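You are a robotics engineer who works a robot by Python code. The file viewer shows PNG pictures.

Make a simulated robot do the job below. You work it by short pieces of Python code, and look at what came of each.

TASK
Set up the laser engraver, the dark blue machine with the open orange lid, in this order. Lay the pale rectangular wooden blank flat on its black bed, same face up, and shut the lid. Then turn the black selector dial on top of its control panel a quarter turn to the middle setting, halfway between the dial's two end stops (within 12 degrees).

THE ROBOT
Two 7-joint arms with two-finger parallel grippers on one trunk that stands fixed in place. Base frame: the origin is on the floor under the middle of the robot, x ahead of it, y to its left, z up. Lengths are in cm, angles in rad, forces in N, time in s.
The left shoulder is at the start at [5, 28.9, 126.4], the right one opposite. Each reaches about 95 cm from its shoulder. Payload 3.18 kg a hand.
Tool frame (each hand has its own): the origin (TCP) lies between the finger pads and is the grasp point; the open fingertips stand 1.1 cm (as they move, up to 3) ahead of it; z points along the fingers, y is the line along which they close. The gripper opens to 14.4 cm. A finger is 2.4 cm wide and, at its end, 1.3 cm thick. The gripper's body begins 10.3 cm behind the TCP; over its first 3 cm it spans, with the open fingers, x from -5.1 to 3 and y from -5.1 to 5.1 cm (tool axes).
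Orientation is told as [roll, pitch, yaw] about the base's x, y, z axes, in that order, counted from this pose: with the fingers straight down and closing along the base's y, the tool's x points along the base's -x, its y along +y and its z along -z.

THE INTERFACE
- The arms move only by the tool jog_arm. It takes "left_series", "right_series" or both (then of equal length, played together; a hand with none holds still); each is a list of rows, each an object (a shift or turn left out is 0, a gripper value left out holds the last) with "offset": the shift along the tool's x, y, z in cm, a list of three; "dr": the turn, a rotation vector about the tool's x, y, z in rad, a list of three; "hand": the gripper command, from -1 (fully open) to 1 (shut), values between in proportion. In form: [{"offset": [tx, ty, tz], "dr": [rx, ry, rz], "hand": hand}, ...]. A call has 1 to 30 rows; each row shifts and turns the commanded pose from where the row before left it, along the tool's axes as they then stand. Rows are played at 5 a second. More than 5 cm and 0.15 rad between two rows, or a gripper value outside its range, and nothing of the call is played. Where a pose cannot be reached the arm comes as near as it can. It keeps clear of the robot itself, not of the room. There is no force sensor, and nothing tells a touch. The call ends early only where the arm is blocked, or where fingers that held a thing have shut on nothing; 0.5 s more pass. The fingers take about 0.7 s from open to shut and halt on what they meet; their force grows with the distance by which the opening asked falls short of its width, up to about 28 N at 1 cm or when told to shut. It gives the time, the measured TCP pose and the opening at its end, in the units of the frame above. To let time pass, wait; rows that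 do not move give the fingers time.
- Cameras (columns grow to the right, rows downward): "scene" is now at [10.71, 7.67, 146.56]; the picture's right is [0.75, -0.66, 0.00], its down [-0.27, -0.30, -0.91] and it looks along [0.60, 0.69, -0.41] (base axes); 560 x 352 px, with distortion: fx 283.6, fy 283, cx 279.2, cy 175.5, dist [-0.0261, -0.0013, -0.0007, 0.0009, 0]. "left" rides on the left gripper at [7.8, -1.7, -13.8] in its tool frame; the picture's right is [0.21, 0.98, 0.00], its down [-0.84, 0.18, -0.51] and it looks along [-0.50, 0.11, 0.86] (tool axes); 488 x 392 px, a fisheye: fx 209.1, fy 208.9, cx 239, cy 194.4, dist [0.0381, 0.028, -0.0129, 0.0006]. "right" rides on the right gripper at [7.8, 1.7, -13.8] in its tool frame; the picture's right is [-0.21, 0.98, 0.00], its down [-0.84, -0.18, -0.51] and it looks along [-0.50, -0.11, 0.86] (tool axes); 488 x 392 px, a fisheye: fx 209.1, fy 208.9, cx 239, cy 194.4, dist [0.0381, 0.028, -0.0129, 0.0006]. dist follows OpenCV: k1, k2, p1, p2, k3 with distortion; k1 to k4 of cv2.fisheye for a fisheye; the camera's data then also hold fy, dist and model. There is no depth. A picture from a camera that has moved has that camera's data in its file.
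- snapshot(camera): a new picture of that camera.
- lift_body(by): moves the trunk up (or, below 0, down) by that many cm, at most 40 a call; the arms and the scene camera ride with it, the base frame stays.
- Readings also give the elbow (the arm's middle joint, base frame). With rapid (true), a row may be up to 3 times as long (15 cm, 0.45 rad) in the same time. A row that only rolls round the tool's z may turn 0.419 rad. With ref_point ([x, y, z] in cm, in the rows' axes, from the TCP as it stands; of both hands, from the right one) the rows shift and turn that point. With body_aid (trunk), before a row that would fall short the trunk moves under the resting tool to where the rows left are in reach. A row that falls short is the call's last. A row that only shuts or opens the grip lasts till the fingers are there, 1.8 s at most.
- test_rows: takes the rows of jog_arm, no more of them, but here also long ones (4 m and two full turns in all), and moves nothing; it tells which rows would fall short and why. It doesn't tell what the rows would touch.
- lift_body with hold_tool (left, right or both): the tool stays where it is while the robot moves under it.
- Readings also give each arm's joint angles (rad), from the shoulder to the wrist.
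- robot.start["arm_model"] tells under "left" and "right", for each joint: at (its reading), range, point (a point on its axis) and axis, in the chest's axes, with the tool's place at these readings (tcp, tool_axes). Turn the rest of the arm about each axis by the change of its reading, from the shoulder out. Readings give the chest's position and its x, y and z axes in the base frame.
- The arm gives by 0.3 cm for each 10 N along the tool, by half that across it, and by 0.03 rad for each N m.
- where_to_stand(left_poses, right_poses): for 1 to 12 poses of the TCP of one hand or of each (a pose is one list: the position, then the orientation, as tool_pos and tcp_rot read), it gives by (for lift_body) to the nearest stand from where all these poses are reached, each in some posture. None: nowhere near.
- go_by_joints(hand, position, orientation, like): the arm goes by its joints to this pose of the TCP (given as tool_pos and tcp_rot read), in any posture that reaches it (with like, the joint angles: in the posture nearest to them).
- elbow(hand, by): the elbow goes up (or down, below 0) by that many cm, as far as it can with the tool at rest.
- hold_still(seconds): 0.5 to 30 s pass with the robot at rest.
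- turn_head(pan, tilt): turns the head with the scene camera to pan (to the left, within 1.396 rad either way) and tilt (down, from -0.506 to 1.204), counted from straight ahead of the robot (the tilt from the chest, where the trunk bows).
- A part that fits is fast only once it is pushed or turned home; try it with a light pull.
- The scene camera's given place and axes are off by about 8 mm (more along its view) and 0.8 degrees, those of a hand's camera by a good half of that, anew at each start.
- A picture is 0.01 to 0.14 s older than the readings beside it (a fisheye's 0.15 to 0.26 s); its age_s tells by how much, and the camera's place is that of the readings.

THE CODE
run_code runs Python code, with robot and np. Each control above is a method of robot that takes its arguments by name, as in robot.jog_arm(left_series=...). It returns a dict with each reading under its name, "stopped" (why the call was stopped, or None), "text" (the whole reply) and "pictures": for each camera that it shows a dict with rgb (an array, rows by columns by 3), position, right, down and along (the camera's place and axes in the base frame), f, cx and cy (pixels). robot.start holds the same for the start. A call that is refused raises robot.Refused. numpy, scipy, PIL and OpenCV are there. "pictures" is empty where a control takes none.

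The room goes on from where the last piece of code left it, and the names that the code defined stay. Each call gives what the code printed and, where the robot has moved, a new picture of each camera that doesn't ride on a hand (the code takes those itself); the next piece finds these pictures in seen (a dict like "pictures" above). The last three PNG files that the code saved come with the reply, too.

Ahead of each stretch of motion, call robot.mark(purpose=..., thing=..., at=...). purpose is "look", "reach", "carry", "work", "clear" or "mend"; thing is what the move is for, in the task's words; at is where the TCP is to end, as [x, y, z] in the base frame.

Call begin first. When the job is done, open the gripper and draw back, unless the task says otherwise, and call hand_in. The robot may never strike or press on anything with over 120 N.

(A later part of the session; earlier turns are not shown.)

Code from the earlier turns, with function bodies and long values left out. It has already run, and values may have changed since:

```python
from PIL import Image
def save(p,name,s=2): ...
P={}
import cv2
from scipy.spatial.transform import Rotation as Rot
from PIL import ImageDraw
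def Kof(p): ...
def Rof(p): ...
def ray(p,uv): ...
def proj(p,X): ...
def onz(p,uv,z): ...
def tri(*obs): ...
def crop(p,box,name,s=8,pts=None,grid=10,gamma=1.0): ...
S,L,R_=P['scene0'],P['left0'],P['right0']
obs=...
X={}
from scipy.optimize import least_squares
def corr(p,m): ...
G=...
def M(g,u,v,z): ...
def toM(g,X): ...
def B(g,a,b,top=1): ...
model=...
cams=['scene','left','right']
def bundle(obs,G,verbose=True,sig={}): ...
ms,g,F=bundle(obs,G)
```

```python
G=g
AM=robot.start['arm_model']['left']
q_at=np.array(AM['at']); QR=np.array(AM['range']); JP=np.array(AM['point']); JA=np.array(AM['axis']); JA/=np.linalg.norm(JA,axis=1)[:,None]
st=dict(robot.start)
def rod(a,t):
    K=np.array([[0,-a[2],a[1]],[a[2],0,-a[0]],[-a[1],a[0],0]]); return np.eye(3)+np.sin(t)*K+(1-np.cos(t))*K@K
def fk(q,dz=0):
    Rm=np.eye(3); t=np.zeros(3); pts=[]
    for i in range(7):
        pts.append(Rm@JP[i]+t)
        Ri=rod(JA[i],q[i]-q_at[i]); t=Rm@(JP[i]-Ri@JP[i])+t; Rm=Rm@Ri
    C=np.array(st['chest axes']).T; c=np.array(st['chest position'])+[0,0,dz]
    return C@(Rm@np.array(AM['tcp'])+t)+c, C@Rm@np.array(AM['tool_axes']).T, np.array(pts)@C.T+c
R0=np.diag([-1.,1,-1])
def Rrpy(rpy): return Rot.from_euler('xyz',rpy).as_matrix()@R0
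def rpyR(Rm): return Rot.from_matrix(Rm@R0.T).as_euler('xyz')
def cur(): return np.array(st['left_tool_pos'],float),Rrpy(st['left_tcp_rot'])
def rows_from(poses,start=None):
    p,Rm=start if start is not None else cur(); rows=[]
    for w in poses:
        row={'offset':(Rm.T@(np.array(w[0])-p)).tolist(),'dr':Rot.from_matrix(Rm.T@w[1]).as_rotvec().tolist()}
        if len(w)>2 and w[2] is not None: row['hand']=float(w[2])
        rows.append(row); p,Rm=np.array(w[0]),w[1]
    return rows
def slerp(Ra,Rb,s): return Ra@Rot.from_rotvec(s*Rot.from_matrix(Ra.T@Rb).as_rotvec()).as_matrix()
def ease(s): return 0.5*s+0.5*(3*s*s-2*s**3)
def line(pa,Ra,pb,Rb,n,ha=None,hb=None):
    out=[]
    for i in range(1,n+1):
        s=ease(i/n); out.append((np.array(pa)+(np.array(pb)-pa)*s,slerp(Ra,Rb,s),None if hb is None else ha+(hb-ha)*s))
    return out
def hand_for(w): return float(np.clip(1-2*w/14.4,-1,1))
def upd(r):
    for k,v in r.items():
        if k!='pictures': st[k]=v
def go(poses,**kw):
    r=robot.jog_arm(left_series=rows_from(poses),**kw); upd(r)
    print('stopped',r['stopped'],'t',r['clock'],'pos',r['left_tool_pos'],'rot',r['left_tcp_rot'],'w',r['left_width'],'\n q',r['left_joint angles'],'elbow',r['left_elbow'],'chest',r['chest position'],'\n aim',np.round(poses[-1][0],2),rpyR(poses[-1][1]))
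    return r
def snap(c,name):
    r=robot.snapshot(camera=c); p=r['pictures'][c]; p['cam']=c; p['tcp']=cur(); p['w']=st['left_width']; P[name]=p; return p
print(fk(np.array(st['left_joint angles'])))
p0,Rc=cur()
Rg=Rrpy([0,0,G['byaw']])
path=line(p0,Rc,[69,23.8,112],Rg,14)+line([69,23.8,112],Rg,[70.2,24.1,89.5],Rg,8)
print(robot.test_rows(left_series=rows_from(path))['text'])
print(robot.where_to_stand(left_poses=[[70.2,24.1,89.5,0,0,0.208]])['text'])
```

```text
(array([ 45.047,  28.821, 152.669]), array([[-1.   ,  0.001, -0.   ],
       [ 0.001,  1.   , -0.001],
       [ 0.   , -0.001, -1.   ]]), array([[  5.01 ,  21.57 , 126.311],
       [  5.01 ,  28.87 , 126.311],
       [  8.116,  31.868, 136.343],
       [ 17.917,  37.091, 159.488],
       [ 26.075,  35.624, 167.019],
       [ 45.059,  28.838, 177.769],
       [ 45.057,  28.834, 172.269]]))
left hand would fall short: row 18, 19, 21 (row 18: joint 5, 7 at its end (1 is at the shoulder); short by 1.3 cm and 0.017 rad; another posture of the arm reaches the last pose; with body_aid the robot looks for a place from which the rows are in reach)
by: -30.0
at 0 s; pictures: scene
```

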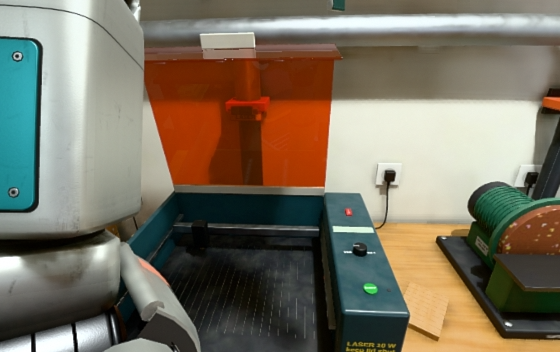

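```python
# analytic IK (spherical shoulder, elbow, spherical wrist)
def sub1(a,p,q):
    p=p-a*(a@p); q=q-a*(a@q); return np.arctan2(a@np.cross(p,q),p@q)
def sub2(a1,a2,p,q):
    d=a1@a2; al=(d*(a2@p)-a1@q)/(d*d-1); be=(d*(a1@q)-a2@p)/(d*d-1); cr=np.cross(a1,a2)
    g2=(p@p-al*al-be*be-2*al*be*d)/(cr@cr)
    if g2<0: return []
    out=[]
    for sg in (1,-1):
        z=al*a1+be*a2+sg*np.sqrt(g2)*cr; out.append((sub1(a1,z,q),sub1(a2,p,z)))
    return out
def sph(a1,a2,a3,Rm):
    out=[]
    for t1,t2 in sub2(a1,a2,a3,Rm@a3):
        Rr=(rod(a1,t1)@rod(a2,t2)).T@Rm; v=np.cross(a3,a2); out.append(np.array([t1,t2,sub1(a3,v,Rr@v)]))
    return out
wrap=lambda a:(a+np.pi)%(2*np.pi)-np.pi
SH,WR=JP[1],JP[5]; TA=np.array(AM['tool_axes']).T
q4s=np.linspace(QR[3,0],QR[3,1],400)
Wq=lambda q4: rod(JA[3],q4-q_at[3])@(WR-JP[3])+JP[3]
d4=np.array([np.linalg.norm(Wq(a)-SH) for a in q4s]); im=d4.argmax(); print(d4.max(),q4s[im],d4[0],d4[-1])
def ik_all(p,Rm,dz=0,psis=np.radians(np.arange(-180,180,10)),chest=None):
    C=np.array(st['chest axes']).T; c=np.array(st['chest position'])+[0,0,dz]
    if chest is not None: c,C=chest
    pc=C.T@(np.array(p)-c); Rt=C.T@Rm@TA.T; w=pc+Rt@(WR-AM['tcp']); d=np.linalg.norm(w-SH)
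    if d>d4.max() or d<d4[-1]: return []
    q4=np.interp(-d,-d4[im:],q4s[im:]); n0=Wq(q4)-SH; n0/=np.linalg.norm(n0); e0=JP[3]-SH; e0=e0-n0*(n0@e0); e0/=np.linalg.norm(e0)
    n=(w-SH)/d; dn=np.array([0,0,-1.]); dn=dn-n*(n@dn); dn/=np.linalg.norm(dn); lf=np.cross(n,dn)
    out=[]; R4=rod(JA[3],q4-q_at[3]); F0=np.array([n0,e0,np.cross(n0,e0)])
    for ps in psis:
        e=np.cos(ps)*dn+np.sin(ps)*lf; Rs=np.array([n,e,np.cross(n,e)]).T@F0
        for a in sph(JA[0],JA[1],JA[2],Rs):
            qa=wrap(a+q_at[:3])
            if (qa<QR[:3,0]).any() or (qa>QR[:3,1]).any(): continue
            for b in sph(JA[4],JA[5],JA[6],(Rs@R4).T@Rt):
                q=np.r_[qa,q4,wrap(b+q_at[4:])]; mg=np.minimum(q-QR[:,0],QR[:,1]-q).min()
                if mg>-0.003: out.append((ps,q,mg,C@(Rs@(JP[3]-SH)+SH)+c))
    return out
def show(p,Rm,dz=0,step=15):
    print('pose',np.round(p,1),rpyR(Rm),'dz',dz)
    for ps,q,mg,e in ik_all(p,Rm,dz,np.radians(np.arange(-180,180,step))): print('  ',int(round(np.degrees(ps))),q.round(2),round(mg,2),e.round(0))
show(p0,Rc)
show([70.2,24.1,89.5],Rg)
show([69,24,112],Rg)
print(M(G,19,33,95))
show(M(G,19,33,95),Rrpy([0,0,0.785]))
```

```text
70.28567076787614 0.17777285714285712 70.10521688975906 27.705886760289136
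pose [ 45.1  28.9 152.7] [ 0.001 -0.001  0.   ] dz 0
pose [70.2 24.1 89.5] [0.    0.    0.208] dz 0
   -135 [ 1.69 -0.36  2.41  0.85 -1.88 -1.29  0.3 ] 0.05 [ 40.  18. 128.]
   -135 [ 1.69 -0.36  2.41  0.85  0.54  1.29  2.72] 0.05 [ 40.  18. 128.]
   -45 [ 1.09 -0.35  0.71  0.85 -0.05 -2.11  0.7 ] 0.05 [ 37.  18. 112.]
   -45 [ 1.09 -0.35  0.71  0.85  1.64  2.11  2.39] 0.05 [ 37.  18. 112.]
   -30 [ 1.03 -0.26  0.45  0.85  0.26 -2.22  0.85] 0.14 [ 37.  21. 110.]
   -30 [ 1.03 -0.26  0.45  0.85  1.82  2.22  2.41] 0.14 [ 37.  21. 110.]
   -15 [ 0.99 -0.16  0.2   0.85  0.57 -2.29  1.  ] 0.24 [ 37.  24. 109.]
   -15 [ 0.99 -0.16  0.2   0.85  2.04  2.29  2.47] 0.24 [ 37.  24. 109.]
   0 [ 0.99 -0.06 -0.04  0.85  0.85 -2.32  1.14] 0.34 [ 37.  27. 109.]
   0 [ 0.99 -0.06 -0.04  0.85  2.29  2.32  2.57] 0.34 [ 37.  27. 109.]
   15 [ 1.    0.04 -0.28  0.85  1.1  -2.29  1.23] 0.44 [ 37.  29. 109.]
   15 [ 1.    0.04 -0.28  0.85  2.57  2.29  2.7 ] 0.29 [ 37.  29. 109.]
   30 [ 1.04  0.14 -0.53  0.85  1.32 -2.22  1.29] 0.54 [ 38.  32. 110.]
   45 [ 1.11  0.22 -0.78  0.85  1.5  -2.11  1.32] 0.62 [ 38.  35. 112.]
   60 [ 1.19  0.28 -1.04  0.85  1.68 -1.98  1.31] 0.68 [ 39.  36. 115.]
   75 [ 1.29  0.32 -1.31  0.85  1.84 -1.84  1.29] 0.72 [ 39.  37. 117.]
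   90 [ 1.4   0.33 -1.58  0.85  2.01 -1.69  1.24] 0.74 [ 40.  38. 120.]
   90 [ 1.4   0.33 -1.58  0.85 -2.16  1.69 -2.93] 0.07 [ 40.  38. 120.]
   105 [ 1.51  0.32 -1.86  0.85  2.19 -1.55  1.18] 0.68 [ 40.  37. 123.]
   105 [ 1.51  0.32 -1.86  0.85 -1.86  1.55 -2.87] 0.13 [ 40.  37. 123.]
   120 [ 1.6   0.28 -2.13  0.85  2.38 -1.41  1.09] 0.44 [ 41.  36. 126.]
   120 [ 1.6   0.28 -2.13  0.85 -1.56  1.41 -2.85] 0.15 [ 41.  36. 126.]
   135 [ 1.69  0.21 -2.39  0.85  2.6  -1.29  0.99] 0.18 [ 41.  34. 128.]
   135 [ 1.69  0.21 -2.39  0.85 -1.26  1.29 -2.88] 0.13 [ 41.  34. 128.]
pose [ 69  24 112] [0.    0.    0.208] dz 0
   -135 [ 2.09 -0.38  2.45  0.95 -1.85 -1.66  0.43] 0.02 [ 36.  17. 141.]
   -135 [ 2.09 -0.38  2.45  0.95  0.29  1.66  2.58] 0.02 [ 36.  17. 141.]
   60 [ 1.5   0.32 -1.01  0.95  2.22 -2.57  1.79] 0.29 [ 40.  38. 125.]
   75 [ 1.61  0.36 -1.28  0.95  2.28 -2.33  1.65] 0.53 [ 40.  39. 129.]
   90 [ 1.73  0.38 -1.56  0.95  2.38 -2.13  1.52] 0.48 [ 39.  40. 132.]
   105 [ 1.85  0.37 -1.84  0.95  2.51 -1.95  1.4 ] 0.35 [ 39.  39. 135.]
   120 [ 1.97  0.32 -2.11  0.95  2.67 -1.79  1.27] 0.19 [ 38.  38. 138.]
   120 [ 1.97  0.32 -2.11  0.95 -1.59  1.79 -2.99] 0.02 [ 38.  38. 138.]
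   135 [ 2.06  0.25 -2.37  0.95  2.85 -1.66  1.13] 0.01 [ 38.  36. 141.]
[39.847 57.227 95.   ]
pose [39.8 57.2 95. ] [0.    0.    0.785] dz 0
   -165 [ 2.35  0.3   2.51  1.92 -2.42 -0.57 -0.24] 0.06 [ 31.  41. 149.]
   -165 [2.35 0.3  2.51 1.92 0.43 0.57 2.61] 0.06 [ 31.  41. 149.]
   -150 [ 2.21  0.14  2.38  1.92 -1.98 -0.75 -0.49] 0.19 [ 35.  36. 146.]
   -150 [2.21 0.14 2.38 1.92 0.77 0.75 2.27] 0.19 [ 35.  36. 146.]
   -135 [ 2.06 -0.    2.23  1.92 -1.66 -0.98 -0.57] 0.34 [ 38.  31. 142.]
   -135 [ 2.06 -0.    2.23  1.92  0.96  0.98  2.05] 0.34 [ 38.  31. 142.]
   -120 [ 1.88 -0.11  2.06  1.92 -1.4  -1.24 -0.56] 0.29 [ 40.  28. 136.]
   -120 [ 1.88 -0.11  2.06  1.92  1.06  1.24  1.9 ] 0.29 [ 40.  28. 136.]
   -105 [ 1.69 -0.19  1.86  1.92 -1.15 -1.52 -0.48] 0.21 [ 41.  25. 130.]
   -105 [ 1.69 -0.19  1.86  1.92  1.11  1.52  1.78] 0.21 [ 41.  25. 130.]
   -90 [ 1.48 -0.23  1.66  1.92 -0.89 -1.81 -0.35] 0.17 [ 41.  24. 123.]
   -90 [ 1.48 -0.23  1.66  1.92  1.12  1.81  1.66] 0.17 [ 41.  24. 123.]
   -75 [ 1.27 -0.23  1.45  1.92 -0.58 -2.12 -0.14] 0.18 [ 40.  24. 116.]
   -75 [ 1.27 -0.23  1.45  1.92  1.1   2.12  1.54] 0.18 [ 40.  24. 116.]
   -60 [ 1.07 -0.18  1.25  1.92 -0.18 -2.49  0.18] 0.22 [ 37.  25. 110.]
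   -60 [ 1.07 -0.18  1.25  1.92  1.01  2.49  1.37] 0.22 [ 37.  25. 110.]
   60 [-0.    1.08  0.23  1.92  2.13 -2.49  1.98] 0.37 [  8.  61. 110.]
   75 [-0.11  1.28  0.16  1.92  2.04 -2.13  1.81] 0.59 [  7.  64. 116.]
   75 [-0.11  1.28  0.16  1.92 -2.56  2.13 -2.8 ] 0.2 [  7.  64. 116.]
   90 [-0.3   1.48  0.19  1.92  2.02 -1.81  1.68] 0.59 [  7.  65. 123.]
   90 [-0.3   1.48  0.19  1.92 -2.25  1.81 -2.59] 0.41 [  7.  65. 123.]
   105 [-0.11  1.69 -0.16  1.92  2.03 -1.52  1.57] 0.59 [  8.  65. 130.]
   105 [-0.11  1.69 -0.16  1.92 -1.99  1.52 -2.46] 0.54 [  8.  65. 130.]
   120 [-0.26  1.89 -0.17  1.92  2.08 -1.24  1.45] 0.59 [ 11.  64. 136.]
   120 [-0.26  1.89 -0.17  1.92 -1.74  1.24 -2.38] 0.59 [ 11.  64. 136.]
   135 [-0.37  2.1  -0.24  1.92  2.18 -0.98  1.3 ] 0.47 [ 14.  61. 142.]
   135 [-0.37  2.1  -0.24  1.92 -1.48  0.98 -2.37] 0.47 [ 14.  61. 142.]
   150 [-0.46  2.29 -0.32  1.92  2.37 -0.75  1.08] 0.27 [ 18.  57. 146.]
   150 [-0.46  2.29 -0.32  1.92 -1.16  0.75 -2.45] 0.27 [ 18.  57. 146.]
   165 [-0.56  2.49 -0.41  1.92  2.71 -0.57  0.73] 0.08 [ 22.  52. 149.]
   165 [-0.56  2.49 -0.41  1.92 -0.72  0.57 -2.7 ] 0.08 [ 22.  52. 149.]
at 0 s; pictures: none, as the robot has not moved
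```

```python
Sc,Lc,Rc_=corr(S,ms['scene']),corr(L,ms['left']),corr(R_,ms['right'])
def axes(g): 
    c,s=np.cos(g['yaw']),np.sin(g['yaw']); return np.array([c,s,0]),np.array([-s,c,0]),np.array([0,0,1.])
U,V,Z=axes(G)
def onM(p,uv,ax,val):
    o,d=ray(p,uv); a=toM(G,o); b=toM(G,o+d)-a; return a+b*(val-a[ax])/b[ax]
print('lid top right',onM(Sc,(334,44),1,11.7),'bar bottom',onM(Sc,(323,195.3),1,11.7),'lid edge',onM(Sc,(331,100),1,11.7))
print('left wall top front',onM(Lc,(380,27),2,105),'left wall top back',onM(Lc,(414,145),2,105))
print('front wall left end',onM(Lc,(353,36),1,57.8),onM(Lc,(353,36),0,0),'right end',onM(Rc_,(396.5,74.5),0,0),onM(Lc,(241,96),0,0))
print('bed left edge',onM(Lc,(355,41),1,57.8),onM(Lc,(384,120),1,57.8))
print('gantry',toM(G,tri((Sc,(174,225)),(Lc,(393,125)))[0]),'head top',toM(G,tri((Sc,(200,222)),(Lc,(376.5,130)))[0]))
for z in (90,92,94): print(z,'grid corners',onM(Lc,(261,106),2,z),onM(Lc,(352,55),2,z),onM(Lc,(378,118),2,z),'scene',onM(Sc,(314.5,339),2,z),onM(Sc,(243,333),2,z),onM(Sc,(303,251),2,z))
hu,hz=42.8,105.6
def lidpose(th,al,be=0,typ='A',flip=1,rad=44.9,off=-0.8,v=35.3):
    r=-np.cos(th)*U+np.sin(th)*Z; n=np.sin(th)*U+np.cos(th)*Z
    p=M(G,hu,v,hz)+rad*r+off*n
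    z=-np.cos(al)*r-np.sin(al)*n
    if typ=='A': y=flip*V
    else:
        y=flip*(np.cos(al)*n-np.sin(al)*r); z=np.cos(be)*z+np.sin(be)*V; p=p+1.9*r
    return p,np.array([np.cross(y,z),y,z]).T
print('A: rows = tool pitch below horizontal; cols = lid angle')
for flip in (1,-1):
  for pit in range(0,121,15):
    s=''
    for th in (75,60,45,30,15,0):
        p,Rm=lidpose(np.radians(th),np.radians(pit-th),flip=flip); so=ik_all(p,Rm)
        a=[x[2] for x in so if x[1][5]>0]; b=[x[2] for x in so if x[1][5]<0]
        s+=' %5.2f/%5.2f |'%(max(a,default=-1),max(b,default=-1))
    print(flip,pit,s)
print('B')
for flip in (1,-1):
  for be in range(-75,76,15):
    s=''
    for th in (75,60,45,30,15,0):
        p,Rm=lidpose(np.radians(th),0,np.radians(be),'B',flip=flip); so=ik_all(p,Rm,2.5)
        a=[x[2] for x in so if x[1][5]>0]; b=[x[2] for x in so if x[1][5]<0]
        s+=' %5.2f/%5.2f |'%(max(a,default=-1),max(b,default=-1))
    print(flip,be,s)
```

```text
lid top right [ 35.776  11.7   147.931] bar bottom [ 43.416  11.7   104.985] lid edge [ 35.608  11.7   135.366]
left wall top front [ -0.131  60.354 105.   ] left wall top back [ 42.941  60.039 105.   ]
front wall left end [-0.147 57.8   91.607] [ 0.    59.334 88.996] right end [-0.    11.785 90.278] [ 0.    11.184 86.315]
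bed left edge [ 1.783 57.8   91.384] [34.883 57.8   91.088]
gantry [35.208 57.45  97.721] head top [ 31.403  47.502 101.69 ]
90 grid corners [ 6.619 15.417 90.   ] [ 6.051 54.96  90.   ] [33.315 55.922 90.   ] scene [ 5.377 15.309 90.   ] [ 5.828 30.88  90.   ] [34.772 17.67  90.   ]
92 grid corners [ 6.332 15.368 92.   ] [ 5.78  53.883 92.   ] [32.334 54.82  92.   ] scene [ 3.903 15.441 92.   ] [ 4.338 30.459 92.   ] [32.253 17.718 92.   ]
94 grid corners [ 6.046 15.32  94.   ] [ 5.508 52.806 94.   ] [31.353 53.718 94.   ] scene [ 2.43  15.573 94.   ] [ 2.849 30.037 94.   ] [29.735 17.766 94.   ]
A: rows = tool pitch below horizontal; cols = lid angle
1 0   0.34/ 0.34 | -1.00/-1.00 | -1.00/-1.00 | -1.00/-1.00 | -1.00/-1.00 | -1.00/-1.00 |
1 15   0.51/ 0.51 |  0.14/ 0.14 | -1.00/-1.00 | -1.00/-1.00 | -1.00/-1.00 | -1.00/-1.00 |
1 30   0.44/ 0.69 |  0.35/ 0.35 | -1.00/-1.00 | -1.00/-1.00 | -1.00/-1.00 | -1.00/-1.00 |
1 45   0.40/ 0.51 |  0.30/ 0.45 |  0.19/ 0.19 | -1.00/-1.00 | -1.00/-1.00 | -1.00/-1.00 |
1 60   0.46/ 0.46 |  0.22/ 0.22 |  0.30/ 0.19 |  0.02/ 0.02 | -1.00/-1.00 | -1.00/-1.00 |
1 75   0.49/ 0.49 |  0.29/ 0.28 |  0.17/ 0.14 |  0.20/ 0.10 | -1.00/-1.00 | -1.00/-1.00 |
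1 90  -1.00/-1.00 |  0.37/ 0.37 |  0.13/ 0.13 |  0.31/ 0.09 |  0.05/ 0.05 | -1.00/-1.00 |
1 105  -1.00/-1.00 | -1.00/-1.00 |  0.26/ 0.26 |  0.15/ 0.15 |  0.22/ 0.14 |  0.08/ 0.08 |
1 120  -1.00/-1.00 | -1.00/-1.00 |  0.21/ 0.21 |  0.28/ 0.28 |  0.29/ 0.28 |  0.27/ 0.27 |
-1 0   0.34/ 0.34 | -1.00/-1.00 | -1.00/-1.00 | -1.00/-1.00 | -1.00/-1.00 | -1.00/-1.00 |
-1 15   0.51/ 0.51 |  0.14/ 0.14 | -1.00/-1.00 | -1.00/-1.00 | -1.00/-1.00 | -1.00/-1.00 |
-1 30   0.48/ 0.69 |  0.35/ 0.35 | -1.00/-1.00 | -1.00/-1.00 | -1.00/-1.00 | -1.00/-1.00 |
-1 45   0.41/ 0.51 |  0.43/ 0.45 |  0.19/ 0.19 | -1.00/-1.00 | -1.00/-1.00 | -1.00/-1.00 |
-1 60   0.46/ 0.35 |  0.41/ 0.22 |  0.40/ 0.19 |  0.02/ 0.02 | -1.00/-1.00 | -1.00/-1.00 |
-1 75   0.49/ 0.48 |  0.29/ 0.13 |  0.42/-1.00 |  0.20/ 0.07 | -1.00/-1.00 | -1.00/-1.00 |
-1 90  -1.00/-1.00 |  0.37/ 0.37 |  0.36/ 0.11 |  0.38/ 0.04 |  0.05/ 0.05 | -1.00/-1.00 |
-1 105  -1.00/-1.00 | -1.00/-1.00 |  0.26/ 0.26 |  0.46/ 0.05 |  0.22/ 0.07 |  0.08/ 0.08 |
-1 120  -1.00/-1.00 | -1.00/-1.00 |  0.21/ 0.21 |  0.40/ 0.20 |  0.38/ 0.12 |  0.27/ 0.23 |
B
1 -75   0.84/ 0.43 |  0.85/ 0.21 |  0.40/ 0.15 |  0.11/ 0.11 |  0.06/ 0.06 |  0.26/ 0.26 |
1 -60   0.73/ 0.28 |  0.80/ 0.24 |  0.31/ 0.27 | -1.00/-1.00 | -1.00/-1.00 |  0.14/ 0.14 |
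1 -45   0.60/ 0.31 |  0.77/ 0.35 |  0.23/ 0.23 | -1.00/-1.00 | -1.00/-1.00 |  0.04/ 0.04 |
1 -30   0.46/ 0.37 |  0.68/ 0.29 |  0.17/ 0.17 | -1.00/-1.00 | -1.00/-1.00 | -1.00/-1.00 |
1 -15   0.43/ 0.43 |  0.60/ 0.23 |  0.14/ 0.14 | -1.00/-1.00 | -1.00/-1.00 | -1.00/-1.00 |
1 0   0.51/ 0.51 |  0.42/ 0.22 |  0.14/ 0.14 | -1.00/-1.00 | -1.00/-1.00 | -1.00/-1.00 |
1 15   0.49/ 0.49 |  0.24/ 0.21 |  0.17/ 0.17 | -1.00/-1.00 | -1.00/-1.00 | -1.00/-1.00 |
1 30   0.46/ 0.46 |  0.29/ 0.29 |  0.22/ 0.22 | -1.00/-1.00 | -1.00/-1.00 |  0.02/ 0.02 |
1 45   0.46/ 0.46 |  0.31/ 0.31 |  0.30/ 0.30 | -1.00/-1.00 | -1.00/-1.00 |  0.12/ 0.12 |
1 60   0.49/ 0.49 |  0.38/ 0.38 |  0.37/ 0.37 |  0.07/ 0.07 |  0.00/ 0.00 |  0.21/ 0.21 |
1 75   0.53/ 0.53 |  0.49/ 0.49 |  0.45/ 0.45 |  0.22/ 0.22 |  0.17/ 0.17 |  0.14/ 0.14 |
-1 -75   0.84/ 0.43 |  0.85/ 0.21 |  0.40/ 0.15 |  0.11/ 0.11 |  0.06/ 0.06 |  0.26/ 0.26 |
-1 -60   0.73/ 0.28 |  0.80/ 0.24 |  0.31/ 0.26 | -1.00/-1.00 | -1.00/-1.00 |  0.14/ 0.14 |
-1 -45   0.60/ 0.31 |  0.77/ 0.35 |  0.23/ 0.23 | -1.00/-1.00 | -1.00/-1.00 |  0.04/ 0.04 |
-1 -30   0.46/ 0.37 |  0.68/ 0.29 |  0.17/ 0.17 | -1.00/-1.00 | -1.00/-1.00 | -1.00/-1.00 |
-1 -15   0.31/ 0.43 |  0.60/ 0.23 |  0.14/ 0.14 | -1.00/-1.00 | -1.00/-1.00 | -1.00/-1.00 |
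-1 0   0.38/ 0.51 |  0.42/ 0.20 |  0.14/ 0.14 | -1.00/-1.00 | -1.00/-1.00 | -1.00/-1.00 |
-1 15   0.47/ 0.49 |  0.24/ 0.21 |  0.17/ 0.17 | -1.00/-1.00 | -1.00/-1.00 | -1.00/-1.00 |
-1 30   0.46/ 0.46 |  0.16/ 0.29 |  0.23/ 0.23 | -1.00/-1.00 | -1.00/-1.00 |  0.02/ 0.02 |
-1 45   0.41/ 0.46 |  0.15/ 0.31 |  0.06/ 0.30 | -1.00/-1.00 | -1.00/-1.00 |  0.12/ 0.12 |
-1 60   0.37/ 0.49 |  0.16/ 0.38 |  0.14/ 0.37 |  0.07/ 0.07 |  0.00/ 0.00 |  0.21/ 0.21 |
-1 75   0.37/ 0.53 |  0.26/ 0.49 |  0.17/ 0.45 |  0.22/ 0.22 |  0.17/ 0.12 |  0.14/ 0.14 |
at 0 s; pictures: none, as the robot has not moved
```

```python
def lidB(th,be,v,rad=46.2,off=-0.8,al=0):
    r=-np.cos(th)*U+np.sin(th)*Z; n=np.sin(th)*U+np.cos(th)*Z
    p=M(G,hu,v,hz)+rad*r+off*n
    r2=np.cos(al)*r+np.sin(al)*n
    z=-np.cos(be)*r2+np.sin(be)*V; x=r2-z*(z@r2); x/=np.linalg.norm(x)
    return p,np.array([x,np.cross(z,x),z]).T
yg=G['byaw']-np.pi; yb=G['yaw']-np.pi
D=lambda y:Rrpy([0,0,y])
seq=[([57,25,134],D(yg/2)),([69,24,114],D(yg)),([70.2,24.1,89.5],D(yg)),([69,24,113],D(yg)),(M(G,11,22,113),D(yb)),(M(G,18,35,93.7),D(yb)),(M(G,10,35,112),D(yb))]
print(robot.test_rows(left_series=rows_from(seq))['text'])
rd=np.radians
for be,v in ((65,29.5),(55,30),(-65,41),(-70,41)):
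    pl,Rl=lidB(rd(75),rd(be),v)
    pre=pl-6*Rl[:,2]+2*Z
    mid=(M(G,8,35-np.sign(be)*8,140),slerp(D(yb),Rl,.6))
    s2=seq+[mid,(pre,Rl),(pl,Rl)]+[lidB(rd(t),rd(be),v) for t in (65,55,45,35,25,15,7,0)]
    print(be,robot.test_rows(left_series=rows_from(s2))['text'])
for be,v in ((65,29.5),(-68,41)):
    for t in (75,45,20,0):
        print('---',be,t)
        for ps,q,mg,e in ik_all(*lidB(rd(t),rd(be),v),0,rd(np.arange(-180,180,20))):
            if q[5]>0: print('  ',int(round(np.degrees(ps))),q.round(2),round(mg,2),e.round(0),toM(G,e).round(0))
```

```text
every row is in reach
65 left hand would fall short: row 8, 9, 10, 11, 12, 13, 14, 15, 16, 17, 18 (row 8: joint 6 at its end (1 is at the shoulder); short by 23.7 cm and 0.96 rad; another posture of the arm reaches the last pose; with body_aid the robot looks for a place from which the rows are in reach)
55 left hand would fall short: row 8, 9, 10, 11, 12, 13, 14, 15, 16, 17, 18 (row 8: joint 6 at its end (1 is at the shoulder); short by 23.4 cm and 0.908 rad; another posture of the arm reaches the last pose; with body_aid the robot looks for a place from which the rows are in reach)
-65 left hand would fall short: row 9, 17, 18 (row 9: the arm is stretched; short by 1.8 cm and 0.052 rad; another posture of the arm reaches the last pose; with body_aid the robot looks for a place from which the rows are in reach)
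-70 left hand would fall short: row 9, 15, 16, 17, 18 (row 9: joint 6 at its end (1 is at the shoulder); short by 1.5 cm and 0.052 rad; another posture of the arm reaches the last pose; with body_aid the robot looks for a place from which the rows are in reach)
--- 65 75
   -140 [ 2.2   0.11  2.3   0.33 -1.67  2.6   0.55] 0.27 [ 35.  35. 146.] [  0.  21. 146.]
   -120 [ 2.15  0.08  1.96  0.33 -1.3   2.54  0.54] 0.29 [ 36.  35. 145.] [  0.  20. 145.]
   -100 [ 2.1   0.07  1.62  0.33 -0.97  2.52  0.49] 0.29 [ 36.  34. 144.] [  0.  19. 144.]
   -80 [ 2.04  0.08  1.28  0.33 -0.66  2.55  0.41] 0.29 [ 37.  35. 144.] [  1.  19. 144.]
   -60 [ 1.99  0.1   0.93  0.33 -0.4   2.62  0.3 ] 0.25 [ 37.  35. 143.] [  1.  19. 143.]
   -40 [ 1.96  0.14  0.59  0.33 -0.17  2.74  0.15] 0.13 [ 37.  36. 142.] [  2.  20. 142.]
--- 65 45
   -20 [ 1.12 -0.32  0.2   1.91  0.24  2.08  0.41] 0.08 [ 38.  18. 114.] [-10.   7. 114.]
   0 [ 1.09 -0.05 -0.02  1.91  0.09  2.52 -0.04] 0.34 [ 39.  27. 112.] [ -3.  12. 112.]
--- 65 20
   0 [ 0.41 -0.14 -0.31  2.3  -0.1   2.58  0.53] 0.21 [22. 23. 95.] [-18.  21.  95.]
--- 65 0
   -20 [-0.11 -0.27 -0.25  2.13  0.04  2.5   1.62] 0.13 [ 4. 18. 91.] [-34.  31.  91.]
--- -68 75
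   -180 [ 2.86  0.69  1.99  0.68  0.19  2.56 -2.88] 0.11 [ 13.  54. 151.] [ -2.  50. 151.]
   -180 [-0.28  2.45 -1.15  0.68  0.19  2.56 -2.88] 0.12 [ 13.  54. 151.] [ -2.  50. 151.]
   20 [ 2.32  1.29 -1.04  0.68 -2.28  2.57 -2.12] 0.29 [ 13.  63. 136.] [  4.  56. 136.]
   20 [-0.82  1.85  2.1   0.68 -2.28  2.57 -2.12] 0.29 [ 13.  63. 136.] [  4.  56. 136.]
   40 [ 2.73  1.31 -1.77  0.68 -1.81  2.36 -2.02] 0.23 [ 11.  63. 138.] [  2.  58. 138.]
   40 [-0.41  1.83  1.37  0.68 -1.81  2.36 -2.02] 0.51 [ 11.  63. 138.] [  2.  58. 138.]
   60 [-0.07  1.89  0.72  0.68 -1.41  2.21 -2.01] 0.65 [  8.  63. 140.] [  1.  59. 140.]
   80 [ 0.07  1.99  0.25  0.68 -1.05  2.12 -2.07] 0.57 [  7.  62. 142.] [ -1.  60. 142.]
   100 [ 0.09  2.1  -0.1   0.68 -0.72  2.09 -2.17] 0.46 [  6.  60. 145.] [ -2.  59. 145.]
   120 [ 0.05  2.21 -0.39  0.68 -0.42  2.12 -2.31] 0.35 [  7.  59. 147.] [ -3.  57. 147.]
   140 [-0.04  2.31 -0.65  0.68 -0.17  2.21 -2.47] 0.26 [  8.  57. 149.] [ -3.  55. 149.]
   160 [-0.15  2.39 -0.9   0.68  0.05  2.35 -2.66] 0.18 [ 11.  56. 151.] [ -3.  52. 151.]
--- -68 45
   -160 [ 2.85  0.2   1.46  2.   -0.06  2.81  1.76] 0.05 [ 15.  39. 160.] [-11.  38. 160.]
   0 [ 0.06  1.06  1.5   2.   -2.03  2.4  -1.81] 0.47 [  6.  62. 111.] [ -1.  60. 111.]
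   20 [-0.51  1.03  1.79  2.   -1.62  1.97 -1.7 ] 0.51 [ -3.  62. 113.] [ -8.  67. 113.]
   20 [ 2.64  2.11 -1.35  2.   -1.62  1.97 -1.7 ] 0.33 [ -3.  62. 113.] [ -8.  67. 113.]
   40 [-1.    0.94  2.    2.   -1.28  1.65 -1.74] 0.16 [-12.  60. 117.] [-16.  71. 117.]
   40 [ 2.15  2.2  -1.15  2.   -1.28  1.65 -1.74] 0.37 [-12.  60. 117.] [-16.  71. 117.]
   60 [ 1.75  2.33 -1.05  2.   -0.94  1.41 -1.9 ] 0.23 [-18.  57. 124.] [-22.  74. 124.]
   80 [ 1.42  2.48 -1.03  2.   -0.59  1.26 -2.16] 0.09 [-21.  53. 132.] [-27.  74. 132.]
--- -68 20
   -160 [2.93 0.6  1.32 2.4  0.1  2.33 0.99] 0.04 [ 10.  52. 154.] [ -6.  50. 154.]
   -160 [-0.21  2.54 -1.82  2.4   0.1   2.33  0.99] 0.02 [ 10.  52. 154.] [ -6.  50. 154.]
   0 [-0.1   0.36  1.83  2.4  -1.94  2.47 -2.51] 0.11 [ 1. 45. 94.] [-17.  51.  94.]
   20 [-0.42  0.29  1.78  2.4  -1.59  2.02 -2.42] 0.11 [-9. 42. 95.] [-26.  57.  95.]
   40 [-0.74  0.23  1.71  2.4  -1.31  1.66 -2.47] 0.11 [-19.  40. 101.] [-34.  62. 101.]
   60 [-1.06  0.2   1.63  2.4  -1.02  1.38 -2.62] 0.1 [-26.  39. 109.] [-40.  66. 109.]
--- -68 0
   -180 [ 0.64  2.1  -2.28  2.23  0.33  1.69  0.88] 0.28 [ -6.  61. 138.] [-11.  69. 138.]
   -160 [ 0.03  1.94 -1.91  2.23  0.3   2.05  0.51] 0.29 [  4.  64. 137.] [ -2.  63. 137.]
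   -140 [2.31 1.21 1.87 2.23 0.07 2.54 0.01] 0.29 [ 13.  64. 133.] [  5.  57. 133.]
   -140 [-0.83  1.94 -1.28  2.23  0.07  2.54  0.01] 0.29 [ 13.  64. 133.] [  5.  57. 133.]
   20 [-0.26 -0.16  1.69  2.23 -2.    2.43  2.74] 0.24 [-5. 26. 91.] [-35.  42.  91.]
   40 [-0.57 -0.17  1.47  2.23 -1.61  1.98  2.85] 0.15 [-14.  26.  95.] [-41.  49.  95.]
   60 [-0.87 -0.1   1.25  2.23 -1.3   1.63  2.81] 0.19 [-22.  28. 102.] [-45.  56. 102.]
   80 [-1.14  0.02  1.06  2.23 -0.99  1.36  2.65] 0.01 [-27.  32. 110.] [-46.  63. 110.]
   140 [ 1.27  2.54 -2.4   2.23  0.04  1.21  1.62] 0.03 [-23.  51. 133.] [-30.  73. 133.]
   160 [ 1.    2.31 -2.4   2.23  0.25  1.41  1.24] 0.16 [-16.  57. 137.] [-20.  72. 137.]
at 0 s; pictures: scene
```

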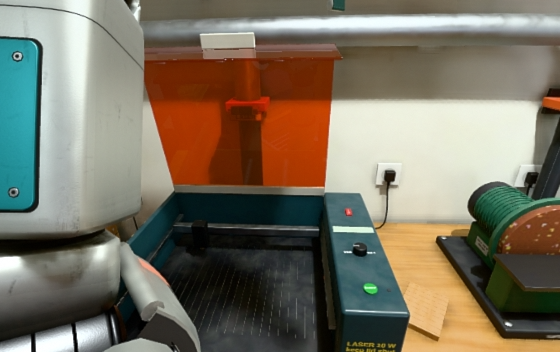

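```python
ths=[75,65,55,45,35,25,15,7,0]
for p0_,p1_ in ((70,110),(70,120),(60,115)):
    arc=[]
    for t in ths:
        pit=np.interp(t,[0,20,75],[p1_,p1_,p0_]); arc.append(lidpose(rd(t),rd(pit-t),flip=-1))
    pl,Rl=arc[0]; pre=pl-2*Rl[:,2]-5*U
    s2=seq+[(M(G,9,35,140),D(yb)),(M(G,15,35,153),Rl),(pre,Rl)]+arc
    print('A',p0_,p1_,robot.test_rows(left_series=rows_from(s2))['text'])
for t,(p,Rm) in zip(ths,arc):
    print('---',t)
    for ps,q,mg,e in ik_all(p,Rm,0,rd(np.arange(-180,180,20))):
        if q[5]>0: print('  ',int(round(np.degrees(ps))),q.round(2),round(mg,2),e.round(0),toM(G,e).round(0))
def lidC(th,be,ga,al,v,rad=46.2,off=-0.8):
    p,Rm=lidB(th,be,v,rad,off,al); r=-np.cos(th)*U+np.sin(th)*Z
    return p,rod(r,-ga)@Rm
for be in (-55,-62,-68):
  for ga,al in ((20,0),(0,20),(20,20),(35,0)):
    arc=[lidC(rd(t),rd(np.interp(t,[0,30,75],[be,be,-50])),rd(ga*(1-t/75)),rd(al*(1-t/75)),41) for t in ths]
    pl,Rl=arc[0]; pre=pl-4*Rl[:,2]
    s2=seq+[(M(G,8,43,140),slerp(D(yb),Rl,.6)),(pre,Rl)]+arc
    print('C',be,ga,al,arc[-1][1][:,2],robot.test_rows(left_series=rows_from(s2))['text'][:150])
```

```text
51. 155.] [ -8.  51. 155.]
--- 65
   -160 [ 2.9  -0.06  2.14  1.32 -0.2   1.65 -0.67] 0.07 [ 15.  29. 161.] [-18.  31. 161.]
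   -140 [ 2.71 -0.14  1.83  1.32  0.04  1.78 -0.92] 0.26 [ 21.  27. 159.] [-16.  25. 159.]
   -120 [ 2.5  -0.16  1.52  1.32  0.21  1.99 -1.19] 0.24 [ 27.  26. 156.] [-12.  20. 156.]
   -100 [ 2.3  -0.12  1.21  1.32  0.29  2.28 -1.49] 0.28 [ 32.  27. 151.] [ -8.  18. 151.]
   -80 [ 2.12 -0.02  0.92  1.32  0.19  2.73 -1.91] 0.13 [ 35.  31. 147.] [ -3.  18. 147.]
   80 [-0.15  2.12  0.84  1.32 -2.65  2.82 -0.43] 0.04 [ 10.  59. 147.] [ -1.  55. 147.]
   100 [ 0.05  2.29  0.4   1.32 -2.01  2.33 -0.1 ] 0.27 [  7.  55. 151.] [ -6.  55. 151.]
   120 [ 0.12  2.49  0.07  1.32 -1.57  2.02 -0.04] 0.07 [  5.  51. 156.] [-10.  53. 156.]
--- 55
   -160 [ 2.94 -0.13  2.14  1.51 -0.27  1.75 -0.73] 0.02 [ 14.  27. 162.] [-21.  30. 162.]
   -140 [ 2.73 -0.22  1.84  1.51 -0.07  1.89 -1.02] 0.18 [ 20.  24. 159.] [-19.  23. 159.]
   -120 [ 2.5  -0.25  1.52  1.51  0.05  2.1  -1.33] 0.15 [ 27.  23. 155.] [-15.  18. 155.]
   -100 [ 2.26 -0.2   1.21  1.51  0.05  2.43 -1.7 ] 0.2 [ 32.  24. 150.] [-10.  15. 150.]
   100 [ 0.17  2.26  0.31  1.51 -1.94  2.46 -0.06] 0.31 [  4.  56. 150.] [ -7.  58. 150.]
   120 [ 0.22  2.49  0.01  1.51 -1.51  2.13 -0.  ] 0.08 [  2.  51. 155.] [-12.  56. 155.]
--- 45
   -160 [ 2.96 -0.18  2.16  1.71 -0.31  1.79 -0.77] 0.0 [ 13.  25. 162.] [-23.  29. 162.]
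   -140 [ 2.73 -0.29  1.86  1.71 -0.15  1.93 -1.09] 0.12 [ 20.  21. 159.] [-20.  22. 159.]
   -120 [ 2.47 -0.32  1.54  1.71 -0.07  2.15 -1.44] 0.08 [ 27.  20. 154.] [-16.  16. 154.]
   -100 [ 2.21 -0.27  1.23  1.71 -0.12  2.48 -1.86] 0.13 [ 33.  22. 148.] [-11.  13. 148.]
   100 [ 0.29  2.21  0.19  1.71 -1.81  2.48  0.05] 0.36 [  2.  58. 148.] [ -8.  60. 148.]
   120 [ 0.31  2.46 -0.07  1.71 -1.42  2.15  0.07] 0.1 [ -1.  52. 154.] [-13.  58. 154.]
--- 35
   -160 [ 2.95 -0.19  2.18  1.89 -0.31  1.77 -0.78] 0.02 [ 14.  25. 162.] [-23.  28. 162.]
   -140 [ 2.7  -0.31  1.9   1.89 -0.17  1.91 -1.12] 0.09 [ 21.  20. 158.] [-20.  20. 158.]
   -120 [ 2.41 -0.36  1.59  1.89 -0.12  2.13 -1.49] 0.04 [ 29.  19. 152.] [-16.  14. 152.]
   -100 [ 2.12 -0.32  1.27  1.89 -0.19  2.45 -1.94] 0.08 [ 35.  20. 146.] [-11.  10. 146.]
   100 [ 0.4   2.14  0.03  1.89 -1.66  2.41  0.21] 0.42 [  0.  59. 146.] [ -7.  63. 146.]
   120 [ 0.37  2.41 -0.17  1.89 -1.32  2.1   0.17] 0.15 [ -2.  53. 152.] [-13.  60. 152.]
--- 25
   -160 [ 2.87 -0.15  2.21  2.05 -0.27  1.69 -0.77] 0.09 [ 16.  26. 161.] [-20.  28. 161.]
   -140 [ 2.62 -0.29  1.96  2.05 -0.14  1.83 -1.12] 0.11 [ 24.  21. 157.] [-18.  19. 157.]
   -120 [ 2.32 -0.35  1.66  2.05 -0.09  2.05 -1.5 ] 0.05 [ 31.  19. 150.] [-14.  12. 150.]
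   -100 [ 2.02 -0.34  1.36  2.05 -0.16  2.36 -1.94] 0.06 [ 37.  20. 142.] [-10.   9. 142.]
   80 [ 0.61  1.77 -0.08  2.05 -1.97  2.74  0.24] 0.12 [  4.  65. 134.] [ -1.  64. 134.]
   100 [ 0.5   2.06 -0.18  2.05 -1.54  2.29  0.35] 0.47 [ -0.  61. 142.] [ -6.  64. 142.]
   120 [ 0.38  2.34 -0.29  2.05 -1.24  2.    0.27] 0.23 [ -1.  56. 150.] [-11.  61. 150.]
--- 15
   -160 [ 2.78 -0.08  2.25  2.19 -0.14  1.48 -0.72] 0.19 [ 20.  28. 160.] [-16.  27. 160.]
   -140 [ 2.53 -0.24  2.03  2.19  0.02  1.64 -1.09] 0.16 [ 27.  23. 155.] [-14.  18. 155.]
   -120 [ 2.23 -0.34  1.76  2.19  0.08  1.88 -1.46] 0.06 [ 33.  20. 148.] [-12.  11. 148.]
   -100 [ 1.91 -0.35  1.47  2.19  0.02  2.21 -1.88] 0.05 [ 38.  19. 138.] [ -9.   7. 138.]
   -80 [ 1.61 -0.28  1.2   2.19 -0.26  2.68 -2.45] 0.12 [ 41.  22. 129.] [ -6.   7. 129.]
   80 [ 1.34  1.73 -0.96  2.19 -1.88  2.55  0.42] 0.31 [  2.  65. 129.] [ -2.  65. 129.]
   100 [ 0.63  1.97 -0.45  2.19 -1.51  2.13  0.48] 0.33 [ -0.  63. 138.] [ -5.  65. 138.]
   120 [ 0.38  2.24 -0.42  2.19 -1.22  1.82  0.4 ] 0.32 [ -0.  58. 148.] [ -9.  62. 148.]
   140 [ 0.21  2.51 -0.48  2.19 -0.94  1.6   0.23] 0.05 [  2.  51. 155.] [-12.  56. 155.]
--- 7
   -180 [ 2.9   0.2   2.45  2.28 -0.28  1.16 -0.28] 0.06 [ 16.  38. 160.] [-12.  37. 160.]
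   -160 [ 2.69 -0.02  2.3   2.28  0.01  1.24 -0.68] 0.24 [ 23.  31. 158.] [-12.  26. 158.]
   -140 [ 2.44 -0.2   2.1   2.28  0.21  1.43 -1.06] 0.21 [ 30.  24. 153.] [-11.  17. 153.]
   -120 [ 2.15 -0.32  1.86  2.28  0.29  1.71 -1.43] 0.08 [ 35.  20. 145.] [-10.  10. 145.]
   -100 [ 1.83 -0.36  1.58  2.28  0.24  2.06 -1.81] 0.04 [ 39.  19. 135.] [ -9.   7. 135.]
   -80 [ 1.51 -0.32  1.3   2.28  0.01  2.53 -2.31] 0.08 [ 40.  20. 125.] [ -7.   6. 125.]
   80 [ 1.86  1.77 -1.61  2.28 -1.93  2.42  0.5 ] 0.24 [  1.  65. 125.] [ -3.  66. 125.]
   100 [ 0.77  1.91 -0.71  2.28 -1.57  1.98  0.59] 0.24 [ -0.  64. 135.] [ -5.  66. 135.]
   120 [ 0.37  2.17 -0.53  2.28 -1.27  1.65  0.53] 0.24 [  1.  60. 145.] [ -7.  63. 145.]
   140 [ 0.14  2.43 -0.52  2.28 -0.97  1.38  0.36] 0.13 [  4.  54. 153.] [ -9.  56. 153.]
--- 0
   -180 [ 2.79  0.3   2.48  2.3  -0.21  0.95 -0.22] 0.09 [ 19.  41. 158.] [ -7.  36. 158.]
   -160 [ 2.58  0.07  2.35  2.3   0.16  1.05 -0.67] 0.21 [ 26.  33. 156.] [ -7.  26. 156.]
   -140 [ 2.34 -0.13  2.17  2.3   0.39  1.27 -1.07] 0.21 [ 32.  27. 150.] [ -8.  17. 150.]
   -120 [ 2.07 -0.28  1.95  2.3   0.48  1.58 -1.42] 0.13 [ 37.  22. 142.] [ -8.  10. 142.]
   -100 [ 1.75 -0.35  1.69  2.3   0.44  1.96 -1.77] 0.05 [ 40.  19. 132.] [ -8.   6. 132.]
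   -80 [ 1.43 -0.34  1.41  2.3   0.23  2.44 -2.21] 0.06 [ 40.  20. 122.] [ -8.   6. 122.]
   80 [-1.    1.32  1.13  2.3  -2.03  2.34  0.52] 0.15 [  0.  65. 122.] [ -4.  66. 122.]
   80 [ 2.14  1.82 -2.01  2.3  -2.03  2.34  0.52] 0.21 [  0.  65. 122.] [ -4.  66. 122.]
   100 [ 0.91  1.85 -0.98  2.3  -1.66  1.89  0.64] 0.21 [  0.  65. 132.] [ -4.  66. 132.]
   120 [ 0.33  2.08 -0.61  2.3  -1.36  1.52  0.62] 0.21 [  2.  62. 142.] [ -5.  63. 142.]
   140 [ 0.05  2.33 -0.55  2.3  -1.03  1.22  0.48] 0.21 [  6.  56. 150.] [ -5.  56. 150.]
C -55 20 0 [ 0.95  -0.139 -0.28 ] left hand would fall short: row 9, 16, 17, 18 (row 9: the arm is stretched; short by 0.5 cm and 0.017 rad; another posture of the arm reaches the last
C -55 0 20 [ 0.96  -0.198 -0.196] left hand would fall short: row 9, 16, 17, 18 (row 9: the arm is stretched; short by 0.5 cm and 0.017 rad; another posture of the arm reaches the last
C -55 20 20 [ 0.878 -0.116 -0.465] left hand would fall short: row 9, 16, 17, 18 (row 9: the arm is stretched; short by 0.5 cm and 0.017 rad; the last pose is in reach with the trunk mo
C -55 35 0 [ 0.88  -0.069 -0.47 ] left hand would fall short: row 9, 16, 17, 18 (row 9: the arm is stretched; short by 0.5 cm and 0.017 rad; the last pose is in reach with the trunk mo
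C -62 20 0 [ 0.919 -0.255 -0.302] left hand would fall short: row 9, 17, 18 (row 9: the arm is stretched; short by 0.5 cm and 0.017 rad; another posture of the arm reaches the last pos
C -62 0 20 [ 0.936 -0.313 -0.161] left hand would fall short: row 9, 17, 18 (row 9: the arm is stretched; short by 0.5 cm and 0.017 rad; another posture of the arm reaches the last pos
C -62 20 20 [ 0.86  -0.236 -0.453] left hand would fall short: row 9, 17, 18 (row 9: the arm is stretched; short by 0.5 cm and 0.017 rad; the last pose is in reach with the trunk moved 
C -62 35 0 [ 0.843 -0.18  -0.506] left hand would fall short: row 9, 17, 18 (row 9: the arm is stretched; short by 0.5 cm and 0.017 rad; the last pose is in reach with the trunk moved 
C -68 20 0 [ 0.881 -0.351 -0.317] left hand would fall short: row 9, 18 (row 9: the arm is stretched; short by 0.5 cm and 0.017 rad; another posture of the arm reaches the last pose; w
C -68 0 20 [ 0.904 -0.407 -0.128] left hand would fall short: row 9, 17, 18 (row 9: the arm is stretched; short by 0.5 cm and 0.017 rad; another posture of the arm reaches the last pos
C -68 20 20 [ 0.834 -0.336 -0.438] left hand would fall short: row 9, 18 (row 9: the arm is stretched; short by 0.5 cm and 0.017 rad; another posture of the arm reaches the last pose; w
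C -68 35 0 [ 0.802 -0.272 -0.532] left hand would fall short: row 9, 18 (row 9: the arm is stretched; short by 0.5 cm and 0.017 rad; the last pose is in reach with the trunk moved by -
at 0 s; pictures: scene
```

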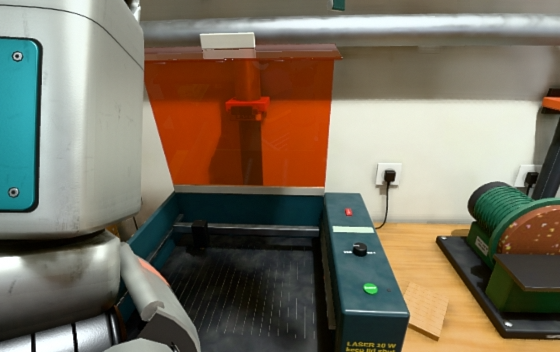

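```python
for p0_,p1_ in ((70,105),(70,110),(70,120),(60,115)):
    arc=[]
    for t in ths:
        pit=np.interp(t,[0,20,75],[p1_,p1_,p0_]); arc.append(lidpose(rd(t),rd(pit-t),flip=-1))
    pl,Rl=arc[0]; pre=pl-2*Rl[:,2]-5*U
    s2=seq+[(M(G,9,35,140),D(yb)),(M(G,15,35,153),Rl),(pre,Rl)]+arc
    print('A',p0_,p1_,robot.test_rows(left_series=rows_from(s2))['text'])
```

```text
A 70 105 every row is in reach
A 70 110 every row is in reach
A 70 120 every row is in reach
A 60 115 every row is in reach
at 0 s; pictures: scene
```

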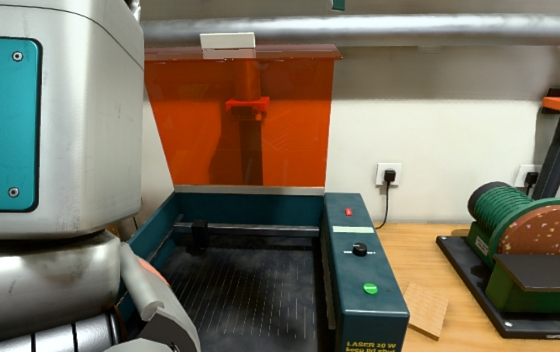

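```python
def bez(pts,s):
    pts=[np.array(p,float) for p in pts]
    while len(pts)>1: pts=[a+(b-a)*s for a,b in zip(pts[:-1],pts[1:])]
    return pts[0]
def check(path):
    rows=rows_from(path); print(len(rows),'rows; max step',max(np.linalg.norm(r['offset']) for r in rows),max(np.linalg.norm(r['dr']) for r in rows))
    t=robot.test_rows(left_series=rows)['text']; print(t); return t.startswith('every')
p0,Rc=cur(); n=25
path=[(bez([p0,[58,19,138],[69.5,23,125],[70,24,106]],ease(i/n)),D(yg*ease(i/n)),hand_for(14.4-1.9*i/n)) for i in range(1,n+1)]
if check(path):
    robot.mark(purpose='reach',thing='pale rectangular wooden blank',at=[70.2,24.1,89.5])
    go(path)
    L1=snap('left','left1'); save(L1,'a.png',2)
    R1=snap('right','right1'); save(R1,'b.png',2)
    S1=snap('scene','scene1')
```

```text
25 rows; max step 2.6365367787801355 0.14660818669213532
every row is in reach
stopped None t 5.6 pos [69.87, 24.05, 106.12] rot [-0.003, -0.006, -2.932] w 12.49 
 q [1.852, 0.323, -2.066, 0.932, -1.634, 1.714, 0.194] elbow [39.45, 37.89, 134.52] chest [3.0, -0.0, 126.31] 
 aim [ 70.  24. 106.] [ 0.     0.    -2.933]
at 6 s; pictures: scene, a.png, b.png
```

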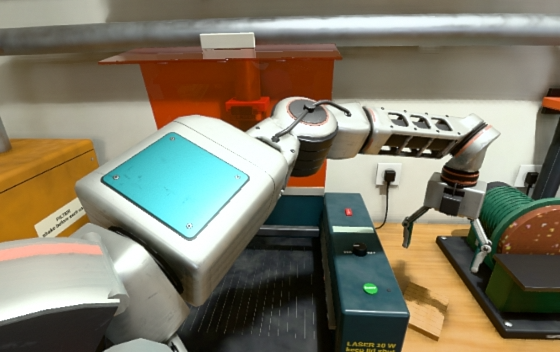

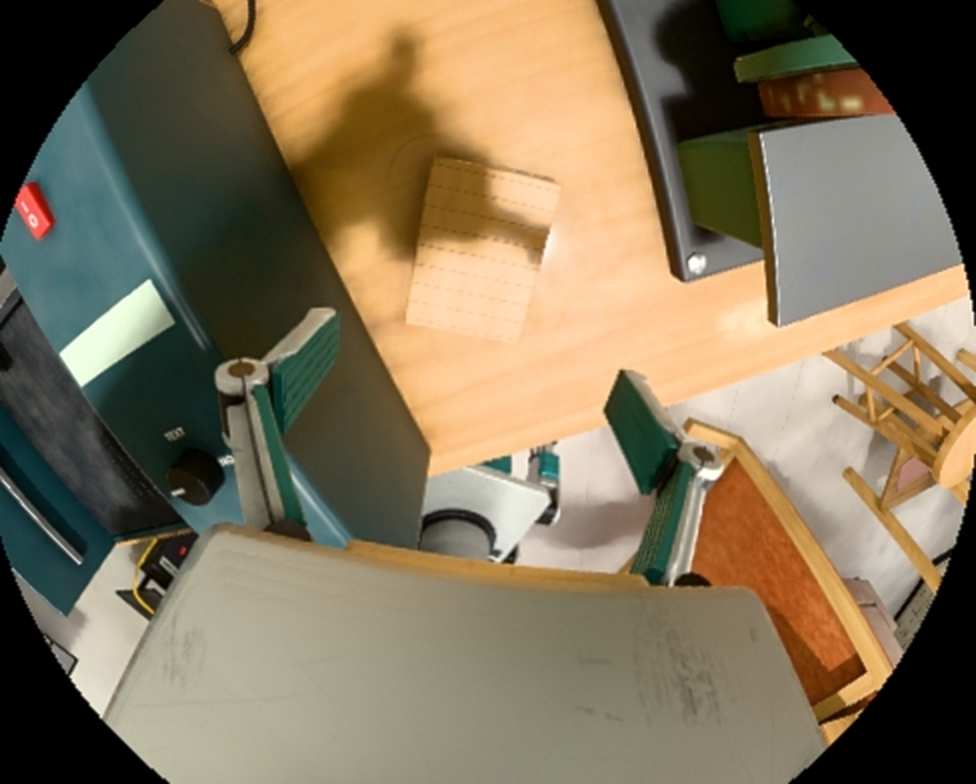

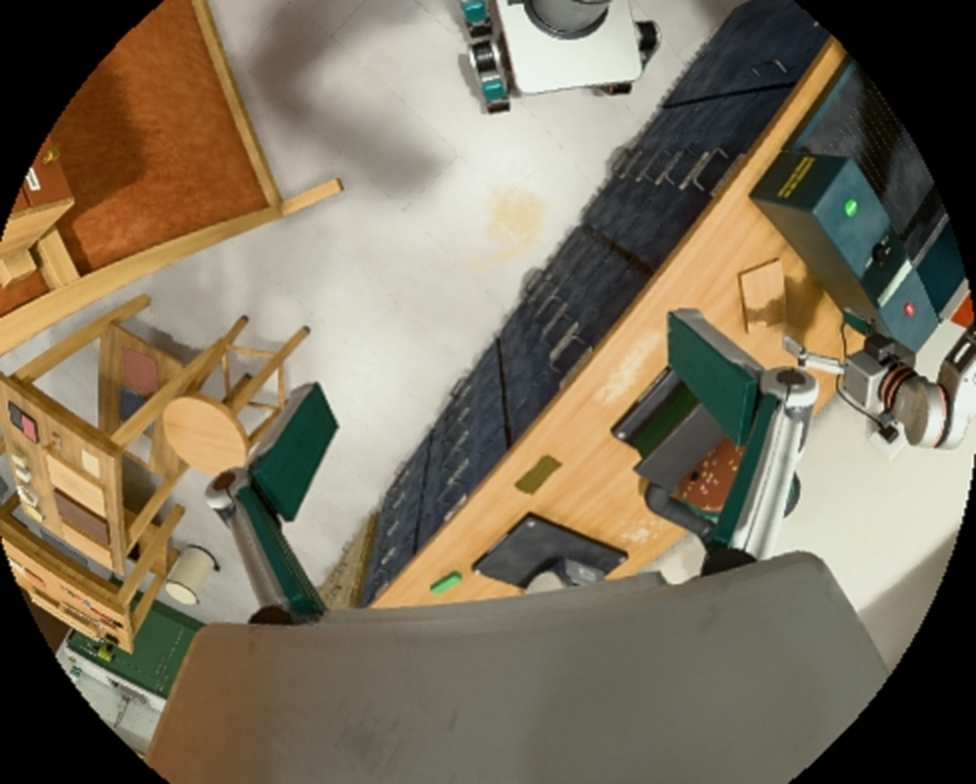

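```python
L1c=corr(L1,ms['left'])
pts=proj(L1c,[model[k](G) for k in ['blank_nr','blank_nl','blank_fr','blank_fl','pFRb','dialtop']]+[F['red']]); print(pts)
crop(L1,(190,65,295,235),'a.png',6,pts)
crop(L1,(0,85,180,270),'b.png',6,pts,gamma=0.7)
crop(S1,(390,170,530,345),'c.png',6)
```

```text
[[258.427 178.835]
 [201.808 167.448]
 [281.358  99.04 ]
 [216.48   83.993]
 [214.392 229.655]
 [ 92.024 253.587]
 [ 10.134 115.098]]
at 6 s; pictures: a.png, b.png, c.png
```

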